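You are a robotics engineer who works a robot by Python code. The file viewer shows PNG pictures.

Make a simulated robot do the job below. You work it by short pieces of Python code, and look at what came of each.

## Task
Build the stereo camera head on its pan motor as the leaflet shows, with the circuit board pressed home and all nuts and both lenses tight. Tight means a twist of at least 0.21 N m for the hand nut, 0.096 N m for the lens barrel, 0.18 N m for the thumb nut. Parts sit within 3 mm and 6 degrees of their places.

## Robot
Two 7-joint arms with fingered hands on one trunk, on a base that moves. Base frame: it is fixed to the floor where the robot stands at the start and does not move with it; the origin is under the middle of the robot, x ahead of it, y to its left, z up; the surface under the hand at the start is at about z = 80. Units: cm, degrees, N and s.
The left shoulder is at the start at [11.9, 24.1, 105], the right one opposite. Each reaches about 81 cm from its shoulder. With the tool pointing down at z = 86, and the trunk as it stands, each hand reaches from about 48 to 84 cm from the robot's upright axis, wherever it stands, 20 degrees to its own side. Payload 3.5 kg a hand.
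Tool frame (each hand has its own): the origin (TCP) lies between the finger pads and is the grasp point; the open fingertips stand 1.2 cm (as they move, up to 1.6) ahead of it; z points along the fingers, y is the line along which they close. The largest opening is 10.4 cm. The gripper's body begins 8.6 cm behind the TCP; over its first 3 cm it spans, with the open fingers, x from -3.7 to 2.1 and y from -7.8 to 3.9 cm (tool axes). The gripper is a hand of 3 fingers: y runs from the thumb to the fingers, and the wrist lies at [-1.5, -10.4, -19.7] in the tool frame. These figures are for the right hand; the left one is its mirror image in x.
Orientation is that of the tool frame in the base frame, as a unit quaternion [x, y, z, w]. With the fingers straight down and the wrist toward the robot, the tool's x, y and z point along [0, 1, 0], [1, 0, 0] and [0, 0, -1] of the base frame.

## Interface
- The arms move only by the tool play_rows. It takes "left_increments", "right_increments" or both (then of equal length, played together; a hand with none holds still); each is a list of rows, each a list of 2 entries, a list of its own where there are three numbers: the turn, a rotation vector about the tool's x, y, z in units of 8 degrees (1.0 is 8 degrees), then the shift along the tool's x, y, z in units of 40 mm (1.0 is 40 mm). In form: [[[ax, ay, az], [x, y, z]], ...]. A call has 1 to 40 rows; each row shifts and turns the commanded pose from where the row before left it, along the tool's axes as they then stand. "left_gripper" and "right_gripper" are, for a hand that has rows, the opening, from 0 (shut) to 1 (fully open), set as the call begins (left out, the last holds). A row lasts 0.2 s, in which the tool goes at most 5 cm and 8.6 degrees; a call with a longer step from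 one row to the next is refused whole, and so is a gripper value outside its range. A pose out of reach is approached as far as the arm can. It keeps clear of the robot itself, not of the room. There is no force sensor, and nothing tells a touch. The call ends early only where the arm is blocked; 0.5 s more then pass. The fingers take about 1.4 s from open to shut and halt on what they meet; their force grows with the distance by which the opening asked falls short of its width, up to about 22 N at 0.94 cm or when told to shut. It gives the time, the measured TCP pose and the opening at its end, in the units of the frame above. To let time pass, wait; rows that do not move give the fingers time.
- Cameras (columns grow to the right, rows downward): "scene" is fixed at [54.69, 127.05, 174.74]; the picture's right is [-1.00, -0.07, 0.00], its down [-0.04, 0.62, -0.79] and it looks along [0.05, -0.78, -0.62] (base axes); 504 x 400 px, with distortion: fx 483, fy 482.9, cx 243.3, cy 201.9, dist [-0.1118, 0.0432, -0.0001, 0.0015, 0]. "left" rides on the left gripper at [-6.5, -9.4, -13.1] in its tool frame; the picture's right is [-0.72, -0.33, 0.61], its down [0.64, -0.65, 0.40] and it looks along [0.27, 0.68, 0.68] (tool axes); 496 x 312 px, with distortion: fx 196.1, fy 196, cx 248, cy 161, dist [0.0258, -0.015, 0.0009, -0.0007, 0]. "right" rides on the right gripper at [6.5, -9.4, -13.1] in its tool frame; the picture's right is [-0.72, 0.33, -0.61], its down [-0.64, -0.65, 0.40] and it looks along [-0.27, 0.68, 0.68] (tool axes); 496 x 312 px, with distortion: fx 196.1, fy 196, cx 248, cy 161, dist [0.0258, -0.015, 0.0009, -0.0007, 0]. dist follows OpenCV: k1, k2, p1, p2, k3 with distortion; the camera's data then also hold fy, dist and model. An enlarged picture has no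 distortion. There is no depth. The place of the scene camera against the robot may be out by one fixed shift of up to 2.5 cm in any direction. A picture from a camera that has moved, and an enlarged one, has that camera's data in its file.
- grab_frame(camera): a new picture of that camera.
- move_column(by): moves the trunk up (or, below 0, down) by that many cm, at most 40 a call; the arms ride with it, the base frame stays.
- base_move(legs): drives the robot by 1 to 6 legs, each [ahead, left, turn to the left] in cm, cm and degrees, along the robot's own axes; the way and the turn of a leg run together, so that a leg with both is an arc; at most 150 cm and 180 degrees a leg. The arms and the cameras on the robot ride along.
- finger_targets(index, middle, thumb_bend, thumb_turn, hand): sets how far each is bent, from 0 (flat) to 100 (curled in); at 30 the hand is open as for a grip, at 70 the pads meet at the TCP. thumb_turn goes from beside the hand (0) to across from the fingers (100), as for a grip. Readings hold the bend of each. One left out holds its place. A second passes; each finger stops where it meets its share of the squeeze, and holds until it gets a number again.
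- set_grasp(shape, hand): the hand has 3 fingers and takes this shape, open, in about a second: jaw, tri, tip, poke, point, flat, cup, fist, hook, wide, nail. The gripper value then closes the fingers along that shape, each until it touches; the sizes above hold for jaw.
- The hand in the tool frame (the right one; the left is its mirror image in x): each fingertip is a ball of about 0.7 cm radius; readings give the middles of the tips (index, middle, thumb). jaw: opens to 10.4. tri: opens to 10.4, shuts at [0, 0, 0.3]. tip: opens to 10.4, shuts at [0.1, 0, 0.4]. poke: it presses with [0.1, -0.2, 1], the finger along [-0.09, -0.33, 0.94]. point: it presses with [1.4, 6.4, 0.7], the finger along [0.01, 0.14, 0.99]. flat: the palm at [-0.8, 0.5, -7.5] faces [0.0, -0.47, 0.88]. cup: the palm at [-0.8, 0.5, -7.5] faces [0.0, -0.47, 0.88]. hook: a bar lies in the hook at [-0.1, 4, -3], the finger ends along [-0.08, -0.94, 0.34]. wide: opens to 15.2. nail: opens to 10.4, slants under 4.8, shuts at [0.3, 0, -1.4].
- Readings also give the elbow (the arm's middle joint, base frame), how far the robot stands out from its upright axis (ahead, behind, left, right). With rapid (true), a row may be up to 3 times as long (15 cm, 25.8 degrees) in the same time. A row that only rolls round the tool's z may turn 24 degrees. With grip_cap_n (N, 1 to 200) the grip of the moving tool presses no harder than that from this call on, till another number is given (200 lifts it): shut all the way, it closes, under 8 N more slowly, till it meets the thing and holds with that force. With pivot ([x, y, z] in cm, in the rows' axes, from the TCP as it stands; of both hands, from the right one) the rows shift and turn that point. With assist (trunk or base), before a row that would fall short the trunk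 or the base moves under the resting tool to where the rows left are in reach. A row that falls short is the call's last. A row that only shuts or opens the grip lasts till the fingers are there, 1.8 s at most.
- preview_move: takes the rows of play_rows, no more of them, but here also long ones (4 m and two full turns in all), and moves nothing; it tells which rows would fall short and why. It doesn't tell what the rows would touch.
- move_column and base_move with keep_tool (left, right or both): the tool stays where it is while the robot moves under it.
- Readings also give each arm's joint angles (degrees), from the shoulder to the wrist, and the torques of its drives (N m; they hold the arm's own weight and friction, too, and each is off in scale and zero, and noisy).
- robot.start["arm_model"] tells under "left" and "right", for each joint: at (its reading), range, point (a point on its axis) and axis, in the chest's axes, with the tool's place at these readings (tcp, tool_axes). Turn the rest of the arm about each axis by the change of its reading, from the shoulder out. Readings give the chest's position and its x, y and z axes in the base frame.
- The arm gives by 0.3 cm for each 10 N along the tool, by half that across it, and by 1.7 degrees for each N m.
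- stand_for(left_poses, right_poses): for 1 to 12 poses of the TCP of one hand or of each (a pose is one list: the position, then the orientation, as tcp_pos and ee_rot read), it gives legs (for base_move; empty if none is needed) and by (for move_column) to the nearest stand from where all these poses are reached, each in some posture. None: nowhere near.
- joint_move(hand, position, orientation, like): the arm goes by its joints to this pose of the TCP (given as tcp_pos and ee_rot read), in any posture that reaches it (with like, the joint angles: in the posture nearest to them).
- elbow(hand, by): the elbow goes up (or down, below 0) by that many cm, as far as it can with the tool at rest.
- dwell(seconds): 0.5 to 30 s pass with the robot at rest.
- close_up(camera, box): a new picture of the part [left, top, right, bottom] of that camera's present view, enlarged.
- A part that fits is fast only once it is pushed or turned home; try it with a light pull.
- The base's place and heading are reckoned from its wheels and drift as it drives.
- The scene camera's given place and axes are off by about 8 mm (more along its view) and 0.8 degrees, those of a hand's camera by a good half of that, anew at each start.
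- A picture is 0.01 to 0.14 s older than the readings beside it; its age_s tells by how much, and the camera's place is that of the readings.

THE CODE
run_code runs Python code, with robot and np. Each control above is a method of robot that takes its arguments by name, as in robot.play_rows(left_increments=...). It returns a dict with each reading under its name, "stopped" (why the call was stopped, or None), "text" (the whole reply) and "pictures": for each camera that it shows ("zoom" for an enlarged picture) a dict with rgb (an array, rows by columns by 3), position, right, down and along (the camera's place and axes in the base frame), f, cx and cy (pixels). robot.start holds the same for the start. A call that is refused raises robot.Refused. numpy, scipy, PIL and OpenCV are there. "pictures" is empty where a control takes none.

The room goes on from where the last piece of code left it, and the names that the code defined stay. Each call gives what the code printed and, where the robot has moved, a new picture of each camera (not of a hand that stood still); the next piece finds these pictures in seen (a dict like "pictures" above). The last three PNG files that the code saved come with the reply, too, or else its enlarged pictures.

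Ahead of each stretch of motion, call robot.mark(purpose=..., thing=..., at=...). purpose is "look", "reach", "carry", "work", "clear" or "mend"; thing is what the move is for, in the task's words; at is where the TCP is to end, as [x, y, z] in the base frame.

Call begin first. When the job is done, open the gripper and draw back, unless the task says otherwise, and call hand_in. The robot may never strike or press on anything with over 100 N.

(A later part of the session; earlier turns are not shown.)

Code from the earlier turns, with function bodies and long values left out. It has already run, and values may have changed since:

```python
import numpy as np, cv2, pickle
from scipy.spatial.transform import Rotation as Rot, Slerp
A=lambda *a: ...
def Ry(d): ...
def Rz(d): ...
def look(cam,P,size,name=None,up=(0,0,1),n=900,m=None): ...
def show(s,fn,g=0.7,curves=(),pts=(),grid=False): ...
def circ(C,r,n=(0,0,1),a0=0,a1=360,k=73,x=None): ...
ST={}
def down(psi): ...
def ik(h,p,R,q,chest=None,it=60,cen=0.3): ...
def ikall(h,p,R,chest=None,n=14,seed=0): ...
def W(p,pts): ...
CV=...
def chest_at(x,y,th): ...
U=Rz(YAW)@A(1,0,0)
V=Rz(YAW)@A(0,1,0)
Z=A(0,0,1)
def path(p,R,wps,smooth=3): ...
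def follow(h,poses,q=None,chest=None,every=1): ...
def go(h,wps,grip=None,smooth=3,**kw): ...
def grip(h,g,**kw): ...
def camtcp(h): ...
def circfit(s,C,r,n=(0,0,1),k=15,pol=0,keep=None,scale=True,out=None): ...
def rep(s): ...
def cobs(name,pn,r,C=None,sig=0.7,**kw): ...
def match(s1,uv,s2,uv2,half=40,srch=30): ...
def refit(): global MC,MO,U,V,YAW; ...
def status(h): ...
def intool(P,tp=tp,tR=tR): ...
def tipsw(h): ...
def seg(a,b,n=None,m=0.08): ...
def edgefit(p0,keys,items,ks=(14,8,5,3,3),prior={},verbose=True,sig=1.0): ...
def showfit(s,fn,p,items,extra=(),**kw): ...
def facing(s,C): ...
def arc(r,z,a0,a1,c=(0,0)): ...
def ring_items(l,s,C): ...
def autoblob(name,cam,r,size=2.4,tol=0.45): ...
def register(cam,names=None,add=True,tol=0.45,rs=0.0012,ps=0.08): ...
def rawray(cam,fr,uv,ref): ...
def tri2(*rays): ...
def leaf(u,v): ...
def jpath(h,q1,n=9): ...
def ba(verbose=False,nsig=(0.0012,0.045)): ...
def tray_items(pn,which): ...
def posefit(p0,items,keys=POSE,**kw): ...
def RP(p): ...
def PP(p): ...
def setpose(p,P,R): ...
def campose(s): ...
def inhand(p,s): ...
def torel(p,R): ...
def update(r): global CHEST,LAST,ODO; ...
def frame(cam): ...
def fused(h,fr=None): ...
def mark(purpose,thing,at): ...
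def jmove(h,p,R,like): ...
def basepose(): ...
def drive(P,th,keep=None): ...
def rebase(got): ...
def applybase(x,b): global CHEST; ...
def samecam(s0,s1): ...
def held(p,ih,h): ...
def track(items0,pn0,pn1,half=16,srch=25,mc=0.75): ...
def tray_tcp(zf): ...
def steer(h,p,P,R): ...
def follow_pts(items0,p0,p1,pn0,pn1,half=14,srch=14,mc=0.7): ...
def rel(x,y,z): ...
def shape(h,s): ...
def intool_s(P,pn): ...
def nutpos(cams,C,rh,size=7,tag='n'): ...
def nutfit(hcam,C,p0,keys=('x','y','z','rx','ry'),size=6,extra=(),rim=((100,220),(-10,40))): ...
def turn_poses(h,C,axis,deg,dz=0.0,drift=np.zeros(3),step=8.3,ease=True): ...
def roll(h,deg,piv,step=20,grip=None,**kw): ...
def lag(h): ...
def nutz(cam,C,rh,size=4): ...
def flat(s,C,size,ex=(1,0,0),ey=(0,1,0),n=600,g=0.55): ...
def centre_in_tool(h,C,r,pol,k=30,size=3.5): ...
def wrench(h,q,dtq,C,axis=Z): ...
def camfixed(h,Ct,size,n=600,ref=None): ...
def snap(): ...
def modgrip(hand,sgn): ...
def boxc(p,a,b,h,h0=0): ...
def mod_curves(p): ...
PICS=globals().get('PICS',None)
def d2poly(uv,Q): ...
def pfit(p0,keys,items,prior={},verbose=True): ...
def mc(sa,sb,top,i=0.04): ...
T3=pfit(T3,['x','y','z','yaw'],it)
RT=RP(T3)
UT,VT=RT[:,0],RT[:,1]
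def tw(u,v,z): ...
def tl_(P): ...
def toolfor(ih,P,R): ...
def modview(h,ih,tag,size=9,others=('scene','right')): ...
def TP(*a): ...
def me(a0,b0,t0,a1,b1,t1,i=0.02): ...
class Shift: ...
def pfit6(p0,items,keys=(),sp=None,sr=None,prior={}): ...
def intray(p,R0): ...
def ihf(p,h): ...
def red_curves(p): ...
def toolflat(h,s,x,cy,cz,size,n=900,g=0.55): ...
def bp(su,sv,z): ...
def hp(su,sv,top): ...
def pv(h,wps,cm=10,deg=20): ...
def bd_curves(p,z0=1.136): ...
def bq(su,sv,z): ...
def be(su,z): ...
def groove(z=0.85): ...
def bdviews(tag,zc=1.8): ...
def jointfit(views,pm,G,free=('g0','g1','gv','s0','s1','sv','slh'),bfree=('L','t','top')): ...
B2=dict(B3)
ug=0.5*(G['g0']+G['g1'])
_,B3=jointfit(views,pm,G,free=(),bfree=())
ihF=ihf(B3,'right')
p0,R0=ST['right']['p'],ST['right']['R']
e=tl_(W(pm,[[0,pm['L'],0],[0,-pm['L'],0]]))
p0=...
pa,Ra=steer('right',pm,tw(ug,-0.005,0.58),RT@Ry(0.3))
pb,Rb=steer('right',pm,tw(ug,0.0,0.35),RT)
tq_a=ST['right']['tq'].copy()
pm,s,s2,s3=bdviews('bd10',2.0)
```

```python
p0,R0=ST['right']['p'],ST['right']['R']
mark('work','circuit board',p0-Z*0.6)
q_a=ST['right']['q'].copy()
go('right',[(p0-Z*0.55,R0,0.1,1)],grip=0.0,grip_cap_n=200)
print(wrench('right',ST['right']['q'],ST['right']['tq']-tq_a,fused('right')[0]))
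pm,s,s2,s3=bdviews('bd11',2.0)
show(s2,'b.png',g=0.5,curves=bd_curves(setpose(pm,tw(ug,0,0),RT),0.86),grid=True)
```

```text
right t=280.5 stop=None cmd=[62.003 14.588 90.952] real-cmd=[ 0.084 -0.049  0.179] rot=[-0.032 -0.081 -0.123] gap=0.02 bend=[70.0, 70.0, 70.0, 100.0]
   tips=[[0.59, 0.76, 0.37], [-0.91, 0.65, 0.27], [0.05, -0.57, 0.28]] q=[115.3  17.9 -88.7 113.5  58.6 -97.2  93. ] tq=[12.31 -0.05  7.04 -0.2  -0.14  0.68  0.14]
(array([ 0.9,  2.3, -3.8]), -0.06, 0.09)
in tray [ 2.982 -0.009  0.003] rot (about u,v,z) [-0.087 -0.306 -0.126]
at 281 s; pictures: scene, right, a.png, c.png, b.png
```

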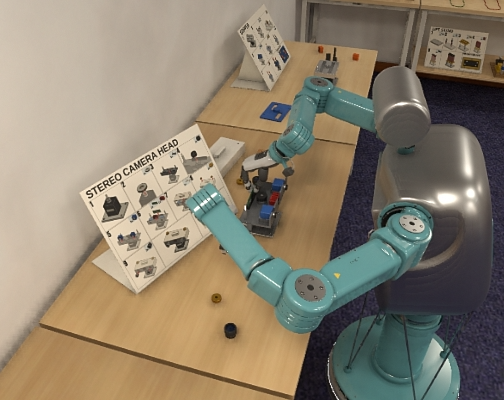

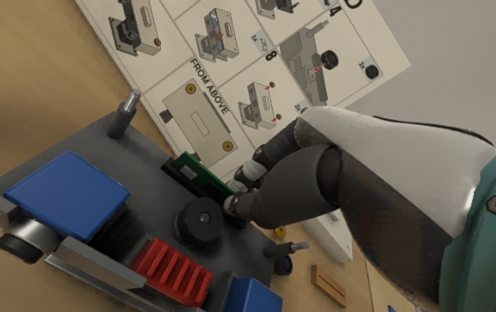

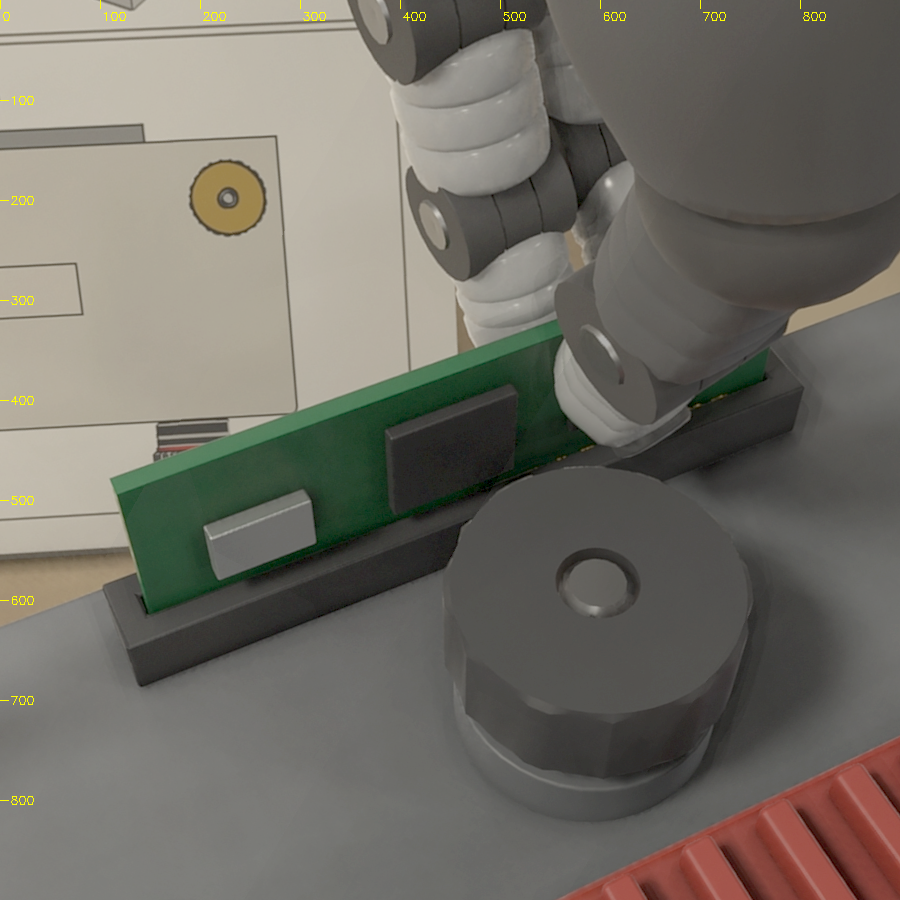

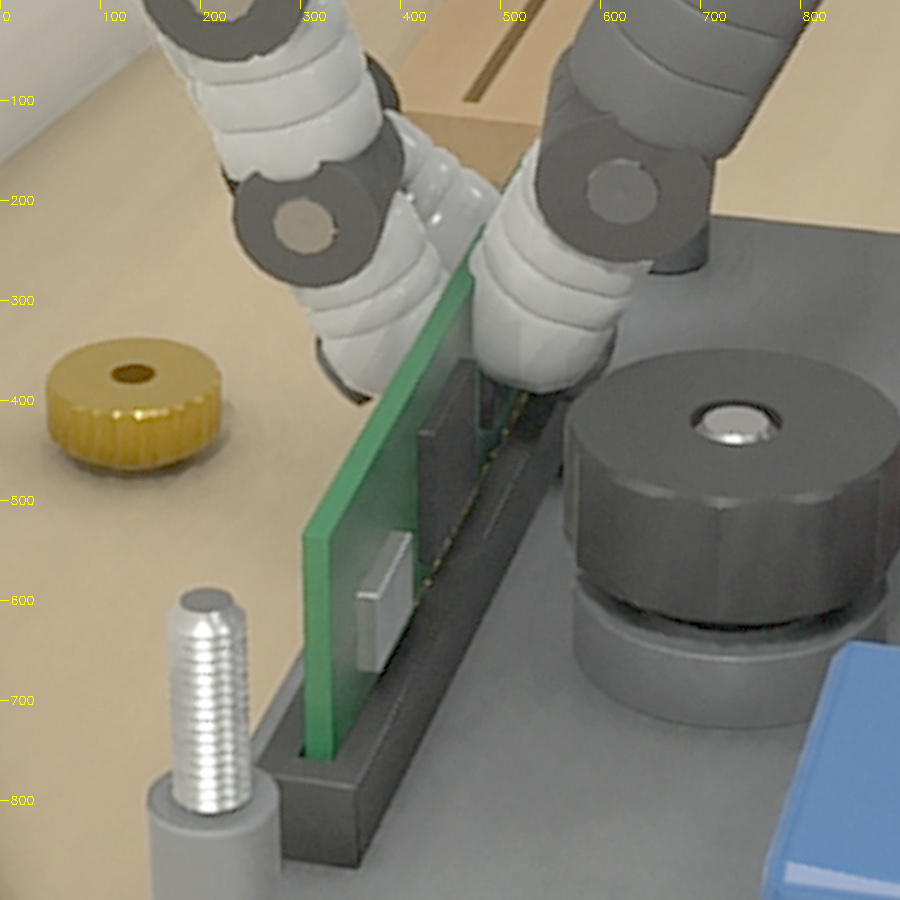

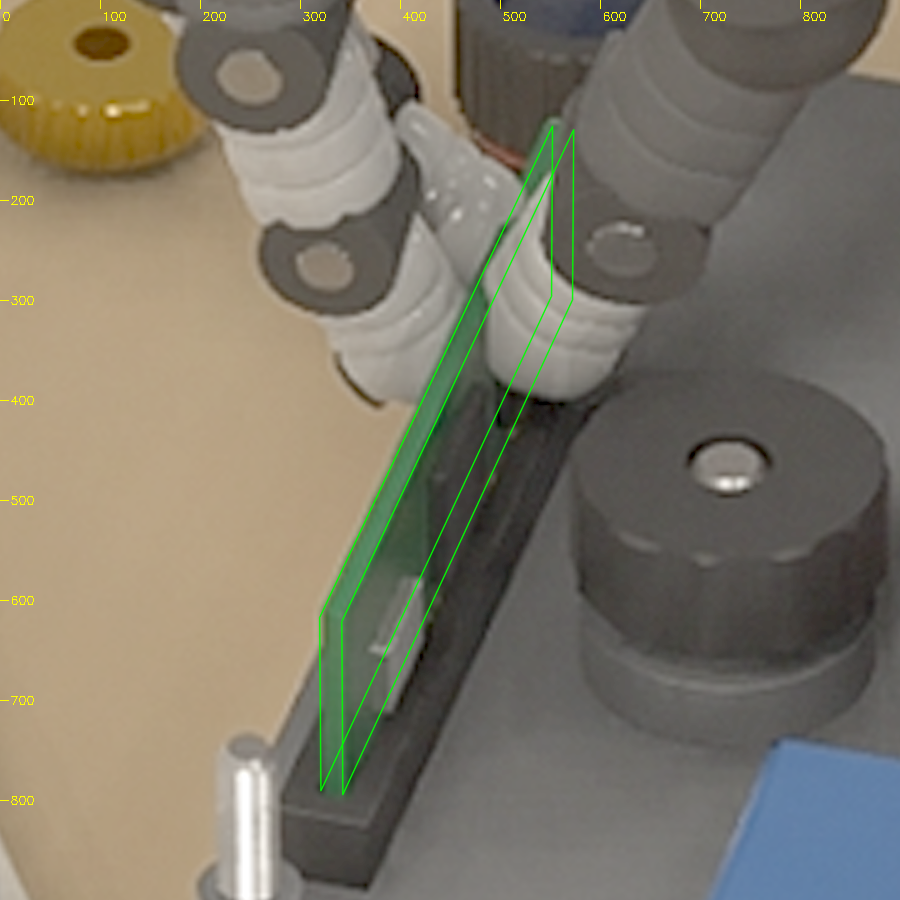

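```python
p0,R0=ST['right']['p'],ST['right']['R']
go('right',[(p0-Z*0.45,R0,0.12,1)])
print(wrench('right',ST['right']['q'],ST['right']['tq']-tq_a,fused('right')[0]))
pm,s,s2,s3=bdviews('bd12',2.0)
show(s2,'b.png',g=0.5,curves=bd_curves(setpose(pm,tw(ug,0,0),RT),0.86),grid=True)
```

```text
right t=281.8 stop=None cmd=[62.003 14.588 90.502] real-cmd=[-0.015 -0.057  0.569] rot=[-0.046 -0.264 -0.122] gap=0.02 bend=[70.0, 71.0, 70.0, 100.0]
   tips=[[0.59, 0.76, 0.37], [-0.91, 0.65, 0.27], [0.05, -0.57, 0.28]] q=[115.1  18.  -88.8 113.6  58.2 -97.2  93. ] tq=[ 9.88 -0.38  4.39 -0.08  0.39  0.7   0.13]
(array([  2.3,   2.2, -11. ]), -0.09, 0.09)
in tray [ 2.895 -0.037 -0.058] rot (about u,v,z) [-0.062 -0.488 -0.125]
at 282 s; pictures: scene, a.png, c.png, b.png
```

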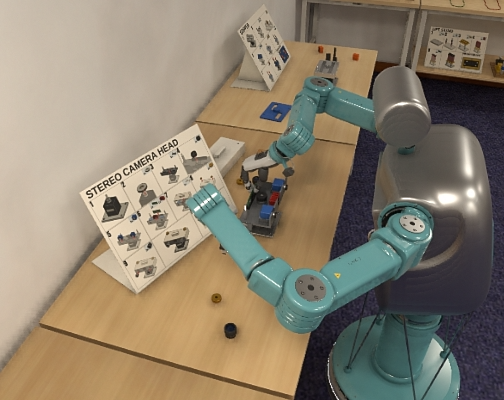

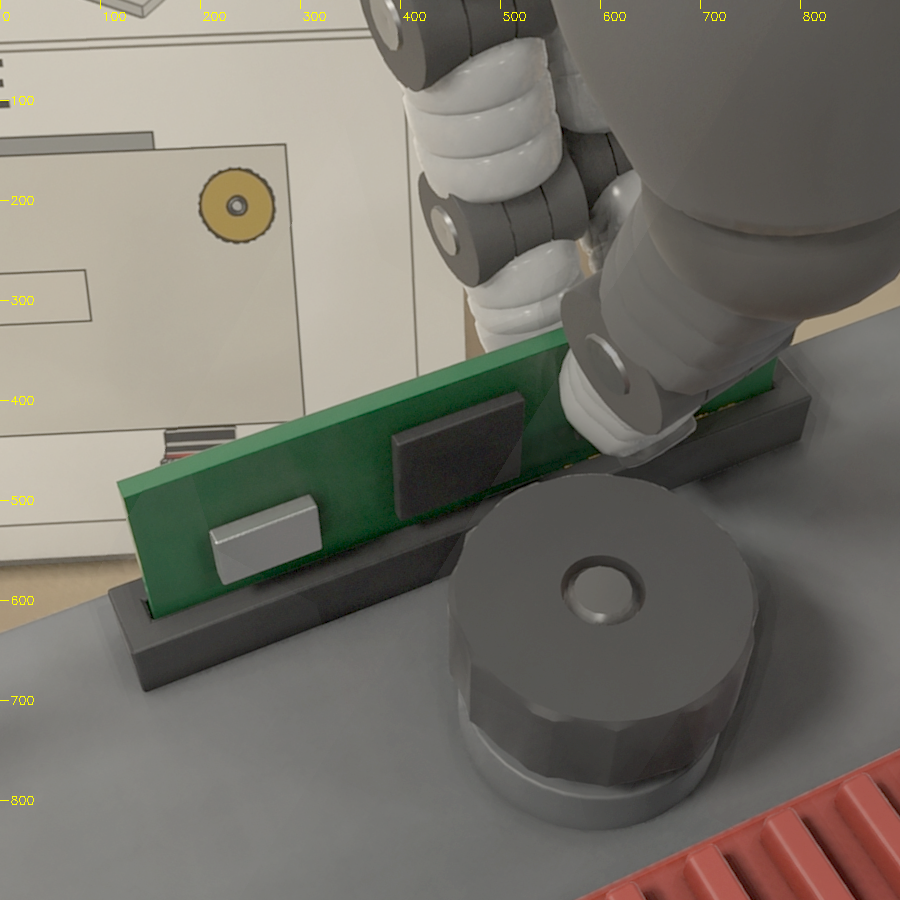

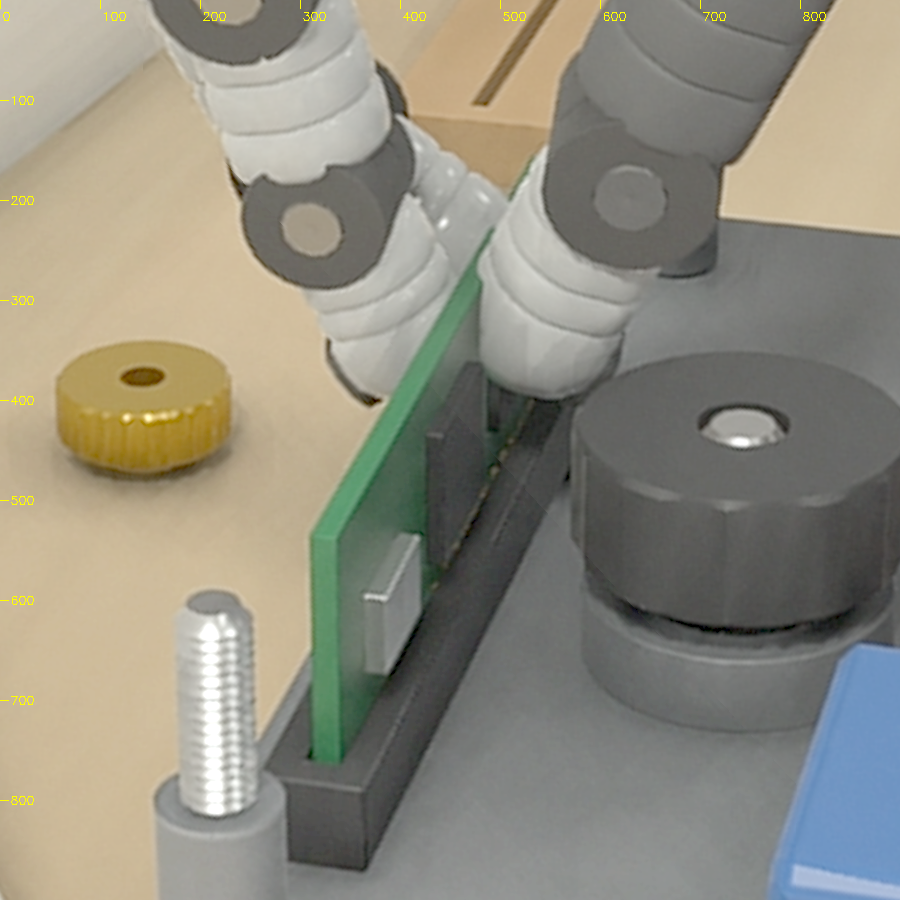

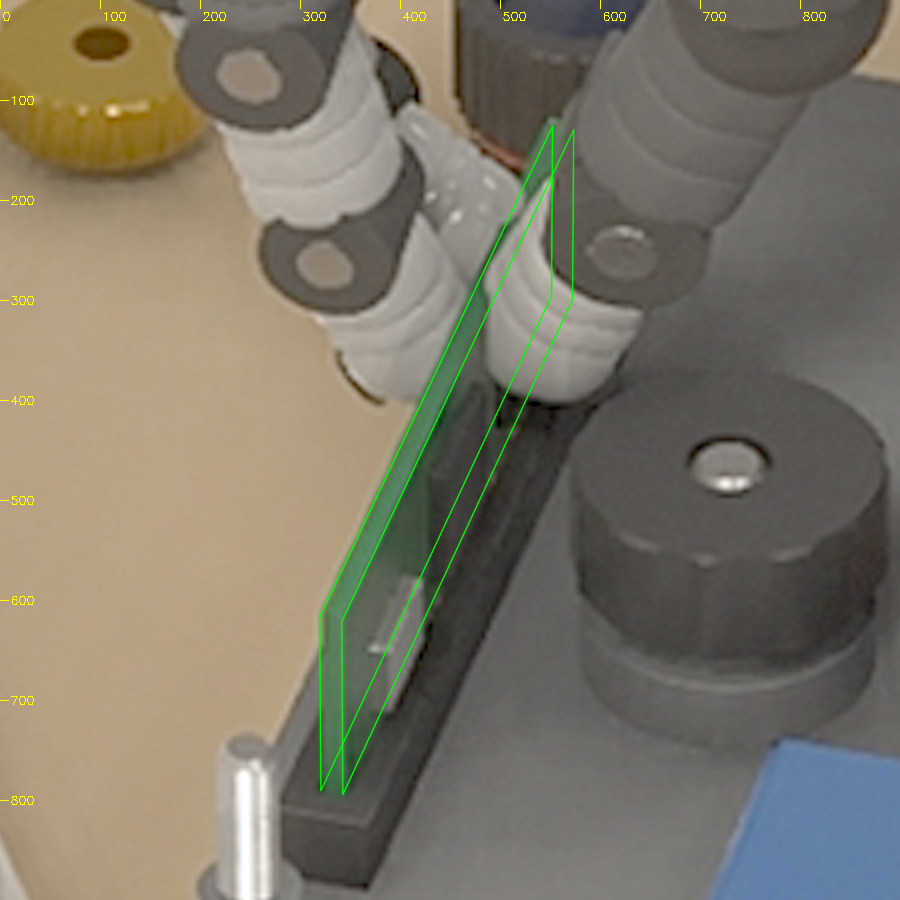

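```python
p0,R0=ST['right']['p'],ST['right']['R']
go('right',[(p0+Z*0.55,R0,0.2,1),(p0+Z*0.78,R0,0.08,1)])
print(wrench('right',ST['right']['q'],ST['right']['tq']-tq_a,fused('right')[0]))
pm,s,s2,s3=bdviews('bd13',2.0)
show(s2,'b.png',g=0.5,curves=bd_curves(setpose(pm,tw(ug,0,0),RT),0.86),grid=True)
```

```text
right t=283.6 stop=None cmd=[62.003 14.588 91.282] real-cmd=[ 0.009 -0.076 -0.155] rot=[ 0.025  0.12  -0.068] gap=0.02 bend=[69.0, 70.0, 70.0, 100.0]
   tips=[[0.59, 0.76, 0.37], [-0.91, 0.65, 0.27], [0.05, -0.57, 0.28]] q=[115.2  17.9 -88.5 113.5  58.7 -97.3  92.8] tq=[16.1  -0.38  9.95 -0.38 -0.5   0.33  0.11]
(array([-2.8,  1.6,  6. ]), -0.06, 0.09)
in tray [ 2.902 -0.051 -0.001] rot (about u,v,z) [-0.074 -0.098 -0.071]
at 284 s; pictures: scene, a.png, c.png, b.png
```

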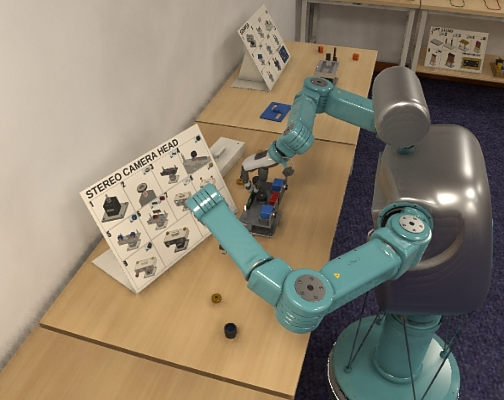

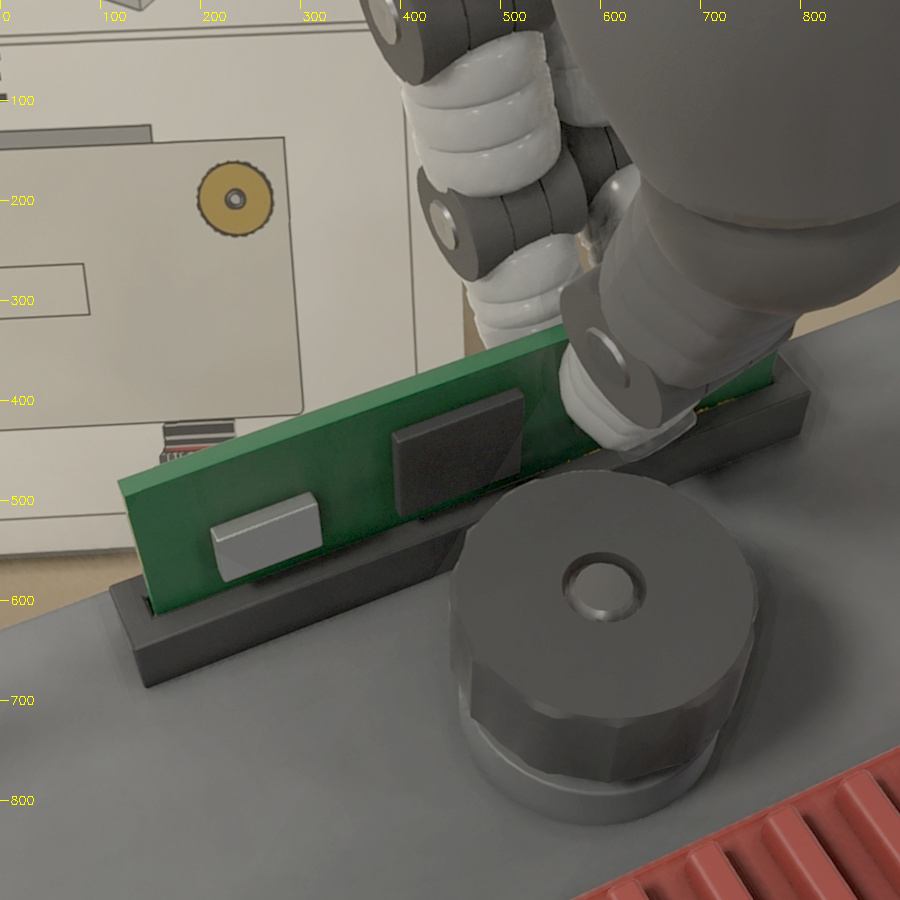

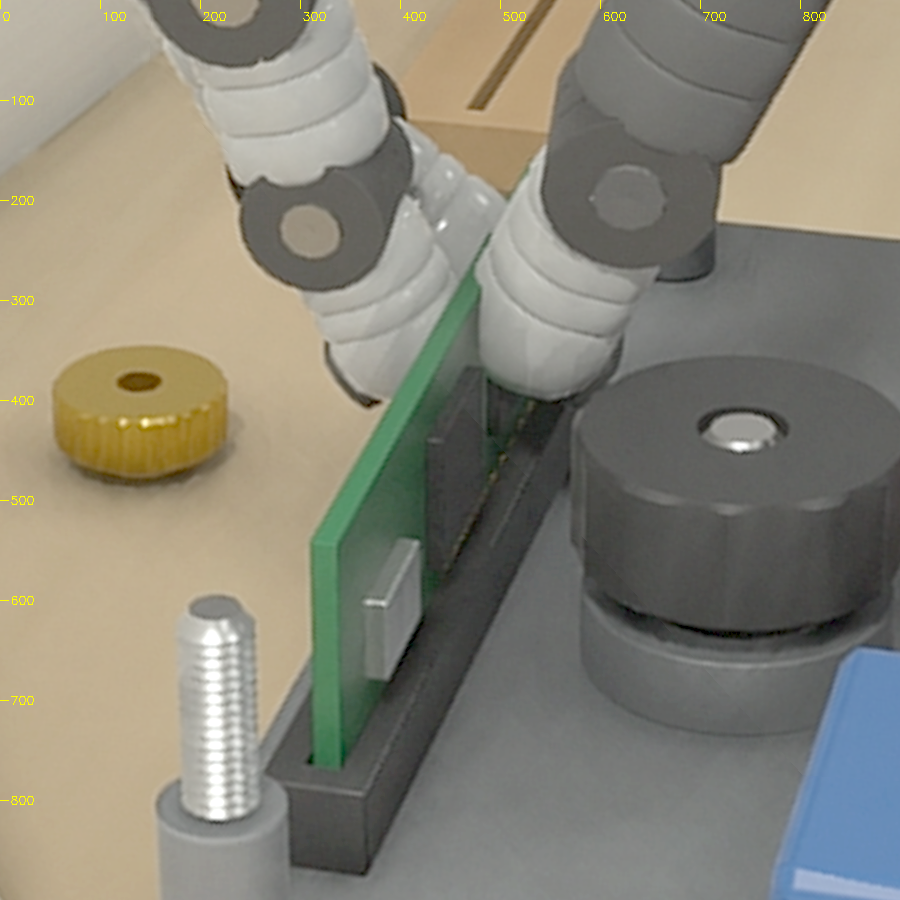

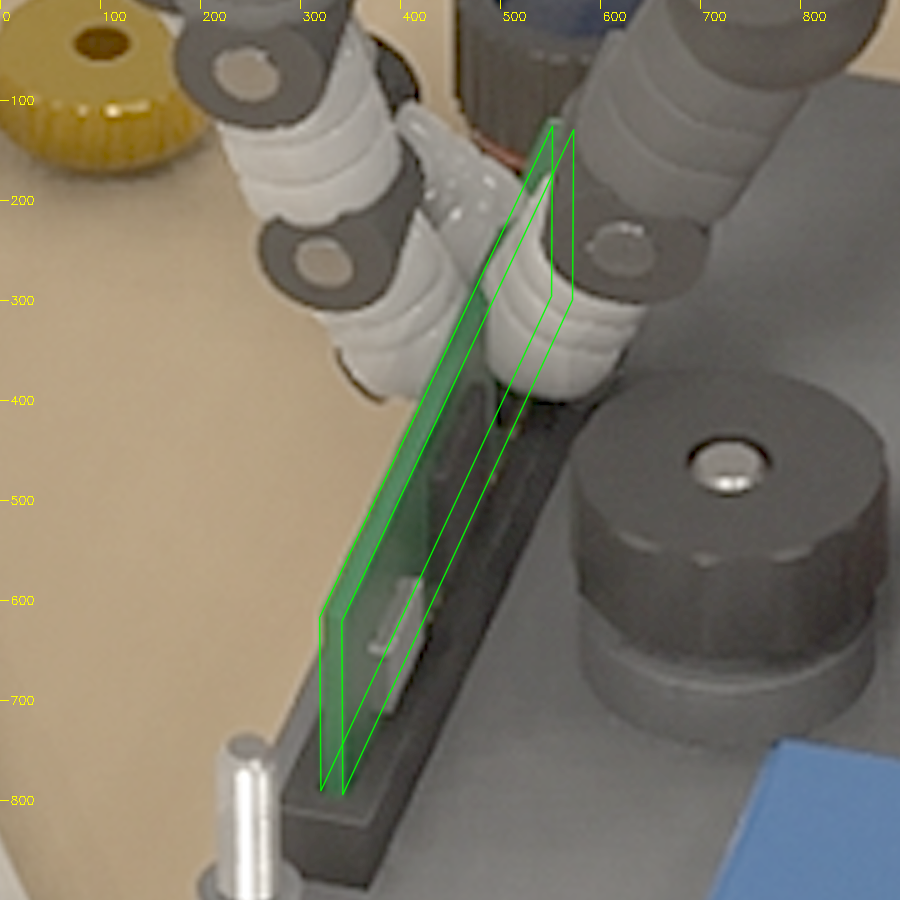

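```python
p0,R0=ST['right']['p'],ST['right']['R']
mark('clear','circuit board',p0+Z*6)
go('right',[(p0-Z*0.15,R0,0.15,1)],grip=0.16)
grip('right',0.16)
print(CV)
sc=PICS['cv_r1']
s2=look('scene',A(75.3,-14.3,83),24,'cv_s1'); show(s2,'a.png',grid=True,g=0.9)
s3=look('right',A(75.3,-14.3,83),26,'cv_r2'); show(s3,'b.png',grid=True,g=0.9)
s4=PICS['bd_r2']
s5=look('scene',tw(2.87,0,2),9,'bd14'); show(s5,'c.png',g=0.5,curves=bd_curves(setpose(pm,tw(ug,0,0),RT),0.86))
```

```text
right t=285.6 stop=None cmd=[62.003 14.588 91.132] real-cmd=[ 0.136 -0.079  0.143] rot=[ 0.056 -0.09  -0.034] gap=1.68 bend=[64.0, 64.0, 64.0, 100.0]
   tips=[[0.62, 1.62, 0.4], [-1.04, 1.5, 0.33], [-0.19, -1.59, 0.32]] q=[115.2  17.9 -88.4 113.3  58.5 -97.2  92.6] tq=[12.12 -0.35  7.    0.3   0.31  0.57  0.12]
right t=286.2 stop=None cmd=[62.003 14.588 91.132] real-cmd=[ 0.132 -0.145  0.122] rot=[ 0.016 -0.003 -0.049] gap=1.82 bend=[64.0, 64.0, 63.0, 100.0]
   tips=[[0.62, 1.62, 0.4], [-1.04, 1.5, 0.33], [-0.11, -1.61, 0.29]] q=[115.2  18.  -88.4 113.3  58.6 -97.2  92.5] tq=[12.2  -0.81  7.22  0.59  0.29  0.76  0.19]
{'x': np.float64(75.38728933986143), 'y': np.float64(-14.696896695527418), 'z': np.float64(79.67109259670065), 'yaw': np.float64(159.43446606126813), 'pu': 2.4, 'pv': np.float64(8.640203546115908), 'H': np.float64(4.036245001201179), 'U1': np.float64(4.4185789554317925), 'U0': np.float64(5.464407146628826), 'V': np.float64(10.401144147739663), 'hu': np.float64(-0.47906725284781637), 'a': np.float64(0.8087361632813989), 'b': np.float64(3.1695769712524102), 'HH': np.float64(5.375648981034911)}
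at 286 s; pictures: scene, right, a.png, b.png, c.png
```

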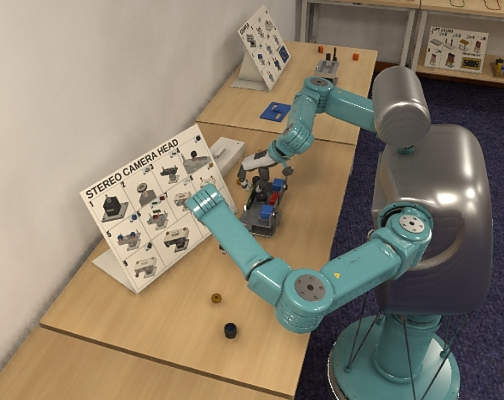

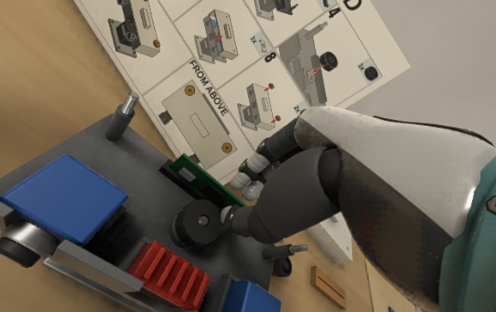

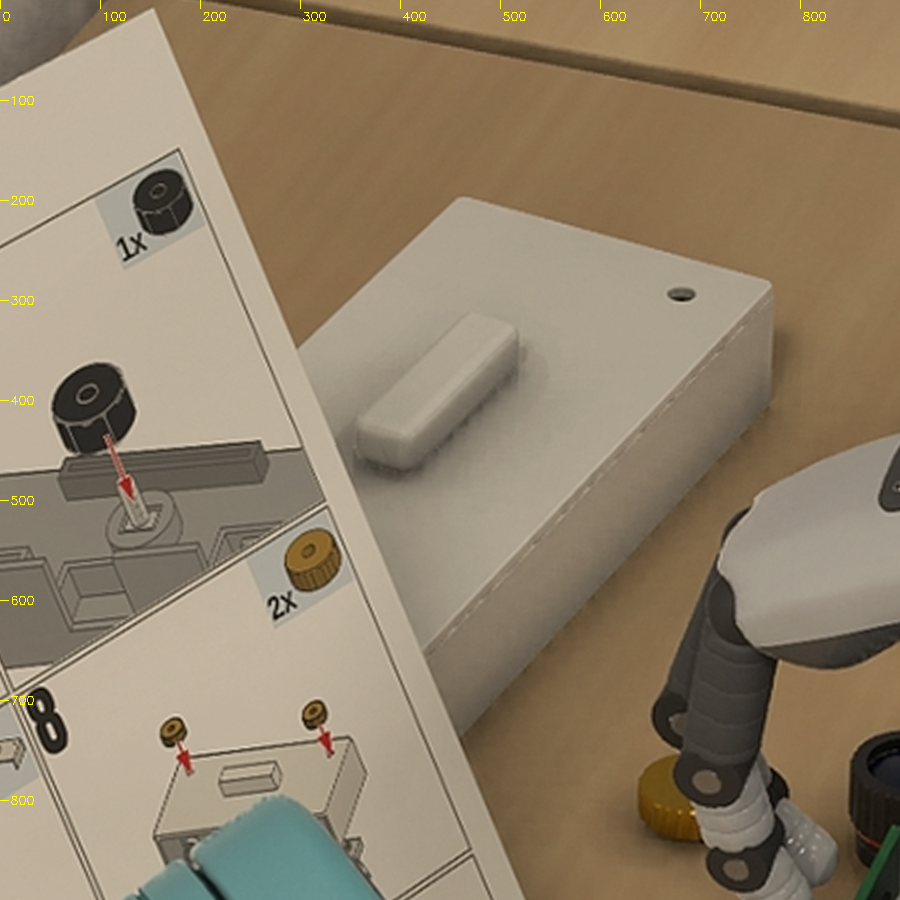

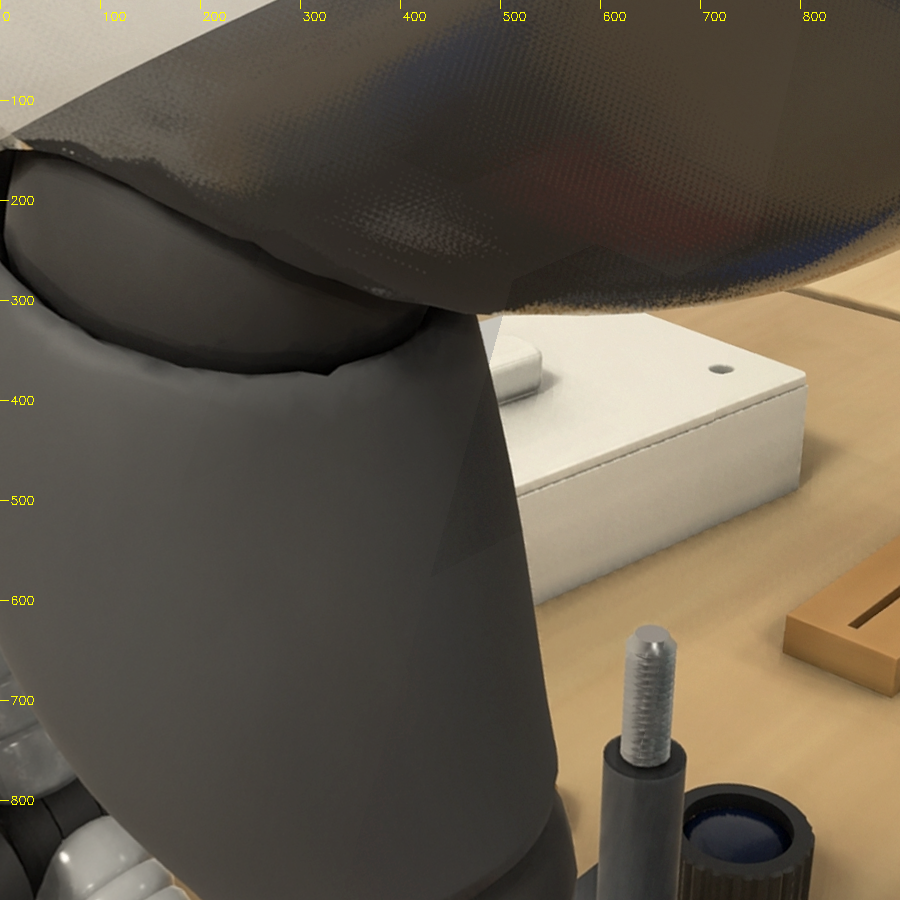

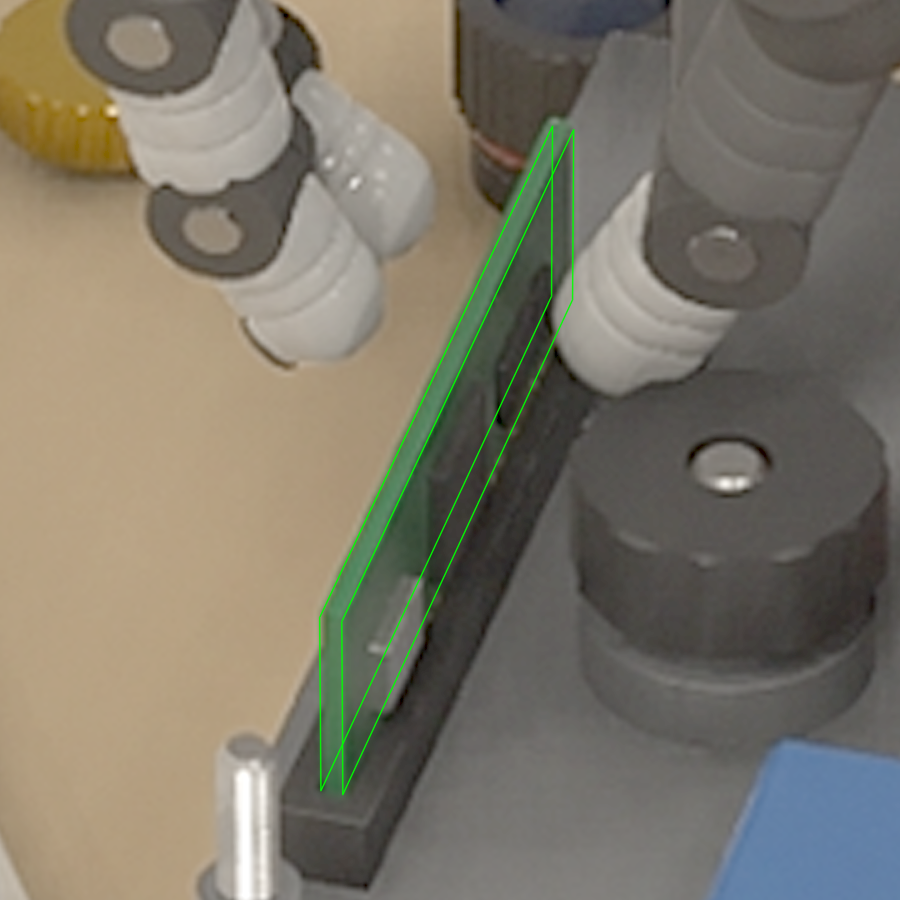

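```python
C0=dict(CV,z=79.95,rx=0,ry=0,x=75.3,y=-14.3)
def cp(su,sv,z): return lambda p:[[p['U1'] if su>0 else -p['U0'],sv*p['V'],p['H']*z]]
def ch(sv): return lambda p:[[p['pu'],sv*p['pv'],p['H']]]
def hh(su,sv,top,i=0.07): return lambda p:[[p['hu']+su*(p['a']-i),sv*(p['b']-i),p['HH']-i if top else p['H']]]
it=[(sc,ch(-1),[(237,371)],1),(sc,ch(1),[(574,521)],1),(sc,cp(1,-1,1),[(160,369)],2),(sc,cp(1,1,1),[(557,563)],2),(sc,cp(-1,1,1),[(860,483)],2),(sc,cp(-1,-1,1),[(413,331)],2),(sc,cp(1,-1,0),[(166,488)],2),(sc,cp(1,1,0),[(555,727)],2),(sc,cp(-1,1,0),[(844,630)],2),
(sc,hh(1,-1,0),[(387,393)],3),(sc,hh(1,1,0),[(512,445)],3),(sc,hh(-1,1,0),[(552,434)],3),(sc,hh(1,-1,1),[(388,356)],3),(sc,hh(1,1,1),[(510,398)],3),(sc,hh(-1,1,1),[(551,393)],3),
(s2,ch(1),[(681,294)],1.5),(s2,cp(1,1,1),[(774,283)],2),(s2,cp(-1,1,1),[(461,195)],2),(s2,cp(1,1,0),[(772,405)],2),(s2,lambda p:[[p['U1'],-10,0],[p['U1'],10,0]],[(466,738)],2),
(s2,hh(1,1,1),[(518,328)],3),(s2,hh(-1,1,1),[(472,313)],3),(s2,hh(-1,-1,1),[(357,422)],3),(s2,hh(1,-1,1),[(407,437)],3),(s2,hh(1,-1,0),[(406,472)],3),
(s3,ch(1),[(721,369)],2),(s3,cp(1,1,1),[(806,376)],3),(s3,cp(1,1,0),[(798,487)],3)]
C1=pfit(C0,['x','y','z','yaw','pv','H','U1','U0','V','hu','a','b','HH'],it)
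def cv_curves(p):
    r=lambda z:[[-p['U0'],-p['V'],z],[p['U1'],-p['V'],z],[p['U1'],p['V'],z],[-p['U0'],p['V'],z],[-p['U0'],-p['V'],z]]
    hb=lambda z:[[p['hu']+a*p['a'],b*p['b'],z] for a,b in((-1,-1),(1,-1),(1,1),(-1,1),(-1,-1))]
    return [W(p,r(0)),W(p,r(p['H'])),W(p,hb(p['H'])),W(p,hb(p['HH']))]+[W(p,circ([p['pu'],sv*p['pv'],p['H']],0.4)) for sv in(-1,1)]
pCV=W(C1,[[C1['hu'],0.0,C1['H']+0.85+0.35]])[0]; RCV=down(C1['yaw']-180); print(pCV)
p0,R0=ST['right']['p'],ST['right']['R']
wC=[(p0+Z*2.0,R0,0.8,5),(p0+Z*7-V*2,R0,2.5,8),(A(66,-8,97),RCV,4,8),(pCV+Z*7,RCV,3.5,8),(pCV+Z*2.5,RCV,2,8)]
pl=tw(C1['hu'],0,3.23+0.3+1.2)
wT=[(pCV,RCV),(pCV+Z*6,RCV),(A(62,-16,96),down(C1['yaw']-180+40)),(A(57,-8,100),down(90)),(pl+Z*7-V*8-U*2,down(150)),(pl+Z*6,down(T3['yaw']+180)),(pl,down(T3['yaw']+180))]
pv('right',wC+wT,cm=12,deg=25)
follow('right',path(p0,R0,[(p,R,3,8) for p,R,*_ in wC+wT]))
```

```text
{'x': (75.143, 0.033), 'y': (-14.435, 0.026), 'z': (79.864, 0.033), 'yaw': (159.678, 0.133), 'pv': (8.572, 0.041), 'H': (4.054, 0.036), 'U1': (4.338, 0.035), 'U0': (5.404, 0.048), 'V': (10.334, 0.042), 'hu': (-0.537, 0.042), 'a': (0.775, 0.032), 'b': (3.142, 0.044), 'HH': (5.403, 0.053)} res [-0.2, -1.0, -0.0, 0.2, 0.8, -0.1, 0.6, 1.2, 0.2, 1.1, 1.2, -0.3, 0.4, -0.0, 1.5, -0.8, -1.7, 0.5, -0.2, -1.9, 0.7, -1.0, 0.3, -1.8, 0.3, -0.4, -0.1, -1.4, -0.3, -0.5, -0.5, 1.2, 0.3, 1.3, -0.6, 0.6, 1.3, 0.3, 2.3, 0.6, 0.9, 0.7, 0.3, -0.5, 0.4, 0.4, 0.7, 0.0, -1.2, 0.2, -1.1, -0.5, 0.1, 0.8, -2.4]
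[ 75.647 -14.621  85.117]
19 every row is in reach
right fingertips at the last pose, as now bent (base frame): [[57.5, 17.0, 92.5], [57.8, 18.5, 92.6], [60.6, 17.0, 92.6]]
  own IK: worst err 0.94, least margin 0, end q [ 118.   -2.  -96.   52.  135. -113. -119.]
at 286 s; pictures: scene
```

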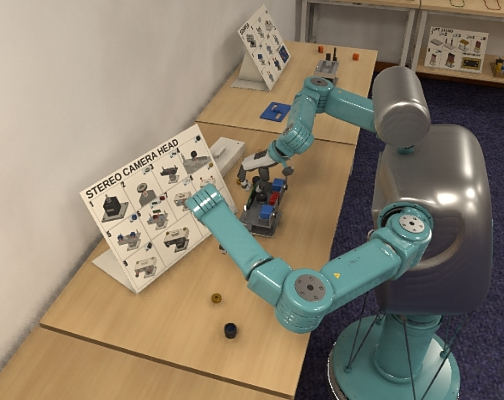

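```python
print({k:v for k,v in LAST.items() if 'chest' in k})
print(robot.start['arm_model']['right'].keys() if isinstance(robot.start['arm_model']['right'],dict) else robot.start['arm_model']['right'])
for dz in (6,2.5,0):
    print(dz,[(np.round(q).tolist(),round(m,1)) for q,m in ikall('right',pl+Z*dz,down(T3['yaw']+180),n=20)])
print(chest_at(10.49,27.82,-11.82))
```

```text
{'chest position': [20.48, 26.03, 105.35], 'chest axes': [[0.9396, -0.1954, -0.281], [0.2037, 0.979, 0.0004], [0.2751, -0.0576, 0.9597]]}
dict_keys(['at', 'range', 'point', 'axis', 'slides', 'tcp', 'tool_axes'])
6 []
2.5 [([128.0, -5.0, -111.0, 50.0, -30.0, 111.0, 55.0], np.float64(4.3))]
0 [([125.0, -4.0, -111.0, 52.0, -32.0, 108.0, 55.0], np.float64(7.0)), ([118.0, -2.0, -96.0, 52.0, 135.0, -113.0, -119.0], np.float64(2.3))]
(array([ 20.278,  25.772, 105.56 ]), array([[ 0.94 ,  0.205,  0.272],
       [-0.197,  0.979, -0.057],
       [-0.278,  0.   ,  0.961]]))
at 286 s; pictures: none, as the robot has not moved
```

```python
def pose7(p,R): return [float(x) for x in list(p)+list(Rot.from_matrix(R).as_quat())]
import inspect
Rpl_=down(T3['yaw']+180)
# stand_for works in the robot's own reckoning; convert by the current offset
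pm_=ST['right']['pm']; print(pm_, LAST.get('right_tcp_pos'), [k for k in LAST.keys()])
print(robot.start['arm_model']['right']['range'],robot.start['arm_model']['right']['slides'])
for dz in (0,6,10,14,20):
    r=robot.stand_for(right_poses=[pose7(pl+Z*dz,Rpl_),pose7(pl,Rpl_),pose7(pCV,RCV)]); print(dz,r['text'][:300])
```

```text
[62.152 14.444 91.26 ] [62.24, 14.84, 91.26] ['stopped', 'text', 'time', 'left_tcp_pos', 'left_ee_rot', 'left_finger_gap', 'left_shape', 'left_bend', 'left_fingertips', 'left_joint angles', 'left_joint torques', 'left_elbow', 'right_tcp_pos', 'right_ee_rot', 'right_finger_gap', 'right_shape', 'right_bend', 'right_fingertips', 'right_joint angles', 'right_joint torques', 'right_elbow', "right joints allow a turn about the tool's z of", 'trunk travel left (down, up)', 'robot x, y, heading', 'stands out', 'chest position', 'chest axes', 'pictures']
[[-66.0, 170.0], [-23.0, 147.0], [-147.0, 147.0], [2.0, 144.0], [-164.0, 164.0], [-115.0, 115.0], [-172.0, 172.0]] [False, False, False, False, False, False, False]
0 legs: [[7.5, 7.5, 0.0]]
by: 0.0
6 legs: [[7.5, 7.5, 0.0]]
by: 0.0
10 legs: [[7.5, 7.5, 0.0]]
by: 0.0
14 legs: [[7.5, 0.0, 0.0], [0.0, 0.0, 15.0]]
by: 0.0
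20 legs: [[7.5, 7.5, 0.0], [0.0, 0.0, 15.0]]
by: 0.0
at 286 s; pictures: scene
```

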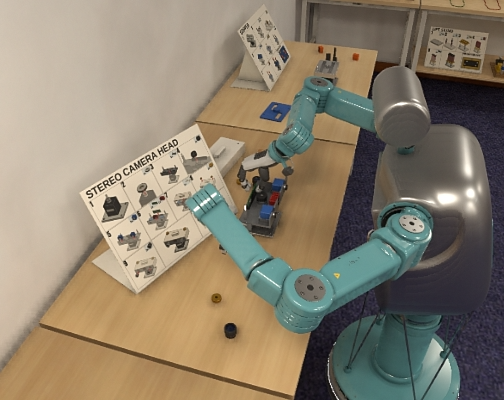

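```python
for k in ["right joints allow a turn about the tool's z of",'trunk travel left (down, up)','robot x, y, heading','stands out']: print(k,LAST[k])
ch0=chest_at(10.49,27.82,-11.82)
def best(p,R,ch):
    out=[]
    for q0 in ([118,-2,-96,52,135,-113,-119],[130,10,-110,70,120,-100,-110]):
        q=A(*q0)
        for i in range(4): q,e,m=ik('right',p,R,q,chest=ch,cen=0.5)
        out.append((round(m,1) if e<0.05 else -1,np.round(q).tolist()))
    return max(out)
for nm,d in [('now',A(0,0,0)),('up8',Z*8),('up8 back3',Z*8-U*3),('up12 back4',Z*12-U*4),('ahead6',U*6),('ahead6 left6',U*6+V*6),('left8',V*8)]:
    ch=(ch0[0]+d,ch0[1]); print(nm,[best(pl+Z*dz,Rpl_,ch) for dz in (5,0)],best(pCV,RCV,ch)[0])
r=robot.start; print({k:r[k] for k in r if 'chest' in k or 'trunk' in k})
```

```text
right joints allow a turn about the tool's z of [120.0, -220.0]
trunk travel left (down, up) [-15.0, 60.4]
robot x, y, heading [10.73, 27.89, -11.8]
stands out [58.6, 24.0, 55.2, 35.8]
now [(-1, [125.0, -4.0, -99.0, 46.0, 142.0, -114.0, -120.0]), (np.float64(2.4), [118.0, -2.0, -96.0, 52.0, 135.0, -113.0, -119.0])] 47.8
up8 [(np.float64(5.0), [115.0, -1.0, -96.0, 54.0, 132.0, -110.0, -119.0]), (np.float64(8.7), [109.0, -1.0, -97.0, 55.0, 128.0, -106.0, -121.0])] 54.7
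up8 back3 [(-1, [114.0, -9.0, -100.0, 35.0, 132.0, -114.0, -129.0]), (np.float64(2.8), [108.0, -8.0, -98.0, 37.0, 126.0, -112.0, -130.0])] 54.1
up12 back4 [(-1, [109.0, -12.0, -99.0, 27.0, 125.0, -114.0, -135.0]), (np.float64(1.8), [103.0, -13.0, -97.0, 25.0, 118.0, -113.0, -138.0])] 45.0
ahead6 [(np.float64(6.0), [122.0, 5.0, -89.0, 71.0, 140.0, -109.0, -103.0]), (np.float64(10.4), [117.0, 6.0, -91.0, 75.0, 136.0, -105.0, -105.0])] 43.8
ahead6 left6 [(np.float64(6.5), [124.0, 16.0, -92.0, 81.0, 142.0, -109.0, -106.0]), (np.float64(10.9), [119.0, 17.0, -93.0, 85.0, 137.0, -104.0, -107.0])] 47.5
left8 [(-1, [126.0, 11.0, -101.0, 63.0, 142.0, -114.0, -121.0]), (np.float64(4.5), [121.0, 13.0, -100.0, 67.0, 137.0, -111.0, -121.0])] 55.7
{'trunk travel left (down, up)': [-15.0, 60.4], 'chest position': [9.98, -0.06, 105.56], 'chest axes': [[0.9606, 0.0, -0.2779], [0.0, 1.0, 0.0], [0.2779, 0.0, 0.9606]]}
at 286 s; pictures: none, as the robot has not moved
```

```python
bc=A(10.49,27.82,0); hd=Rz(-11.82)[:,0]
s=look('scene',bc+hd*15+Z*60,110,'torso')
cv=[np.array([bc+hd*d+Z*z for z in (0,110)]) for d in (0,10,20,28.7)]+[np.array([bc+hd*d+Z*z for d in (0,28.7)]) for z in (0,30,60,70,80,90,100)]
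cv.append(np.array([tw(-21.5,v,80-88.145) for v in (-40,60)]))
show(s,'a.png',curves=cv,g=0.6)
```

```text
at 286 s; pictures: a.png
```

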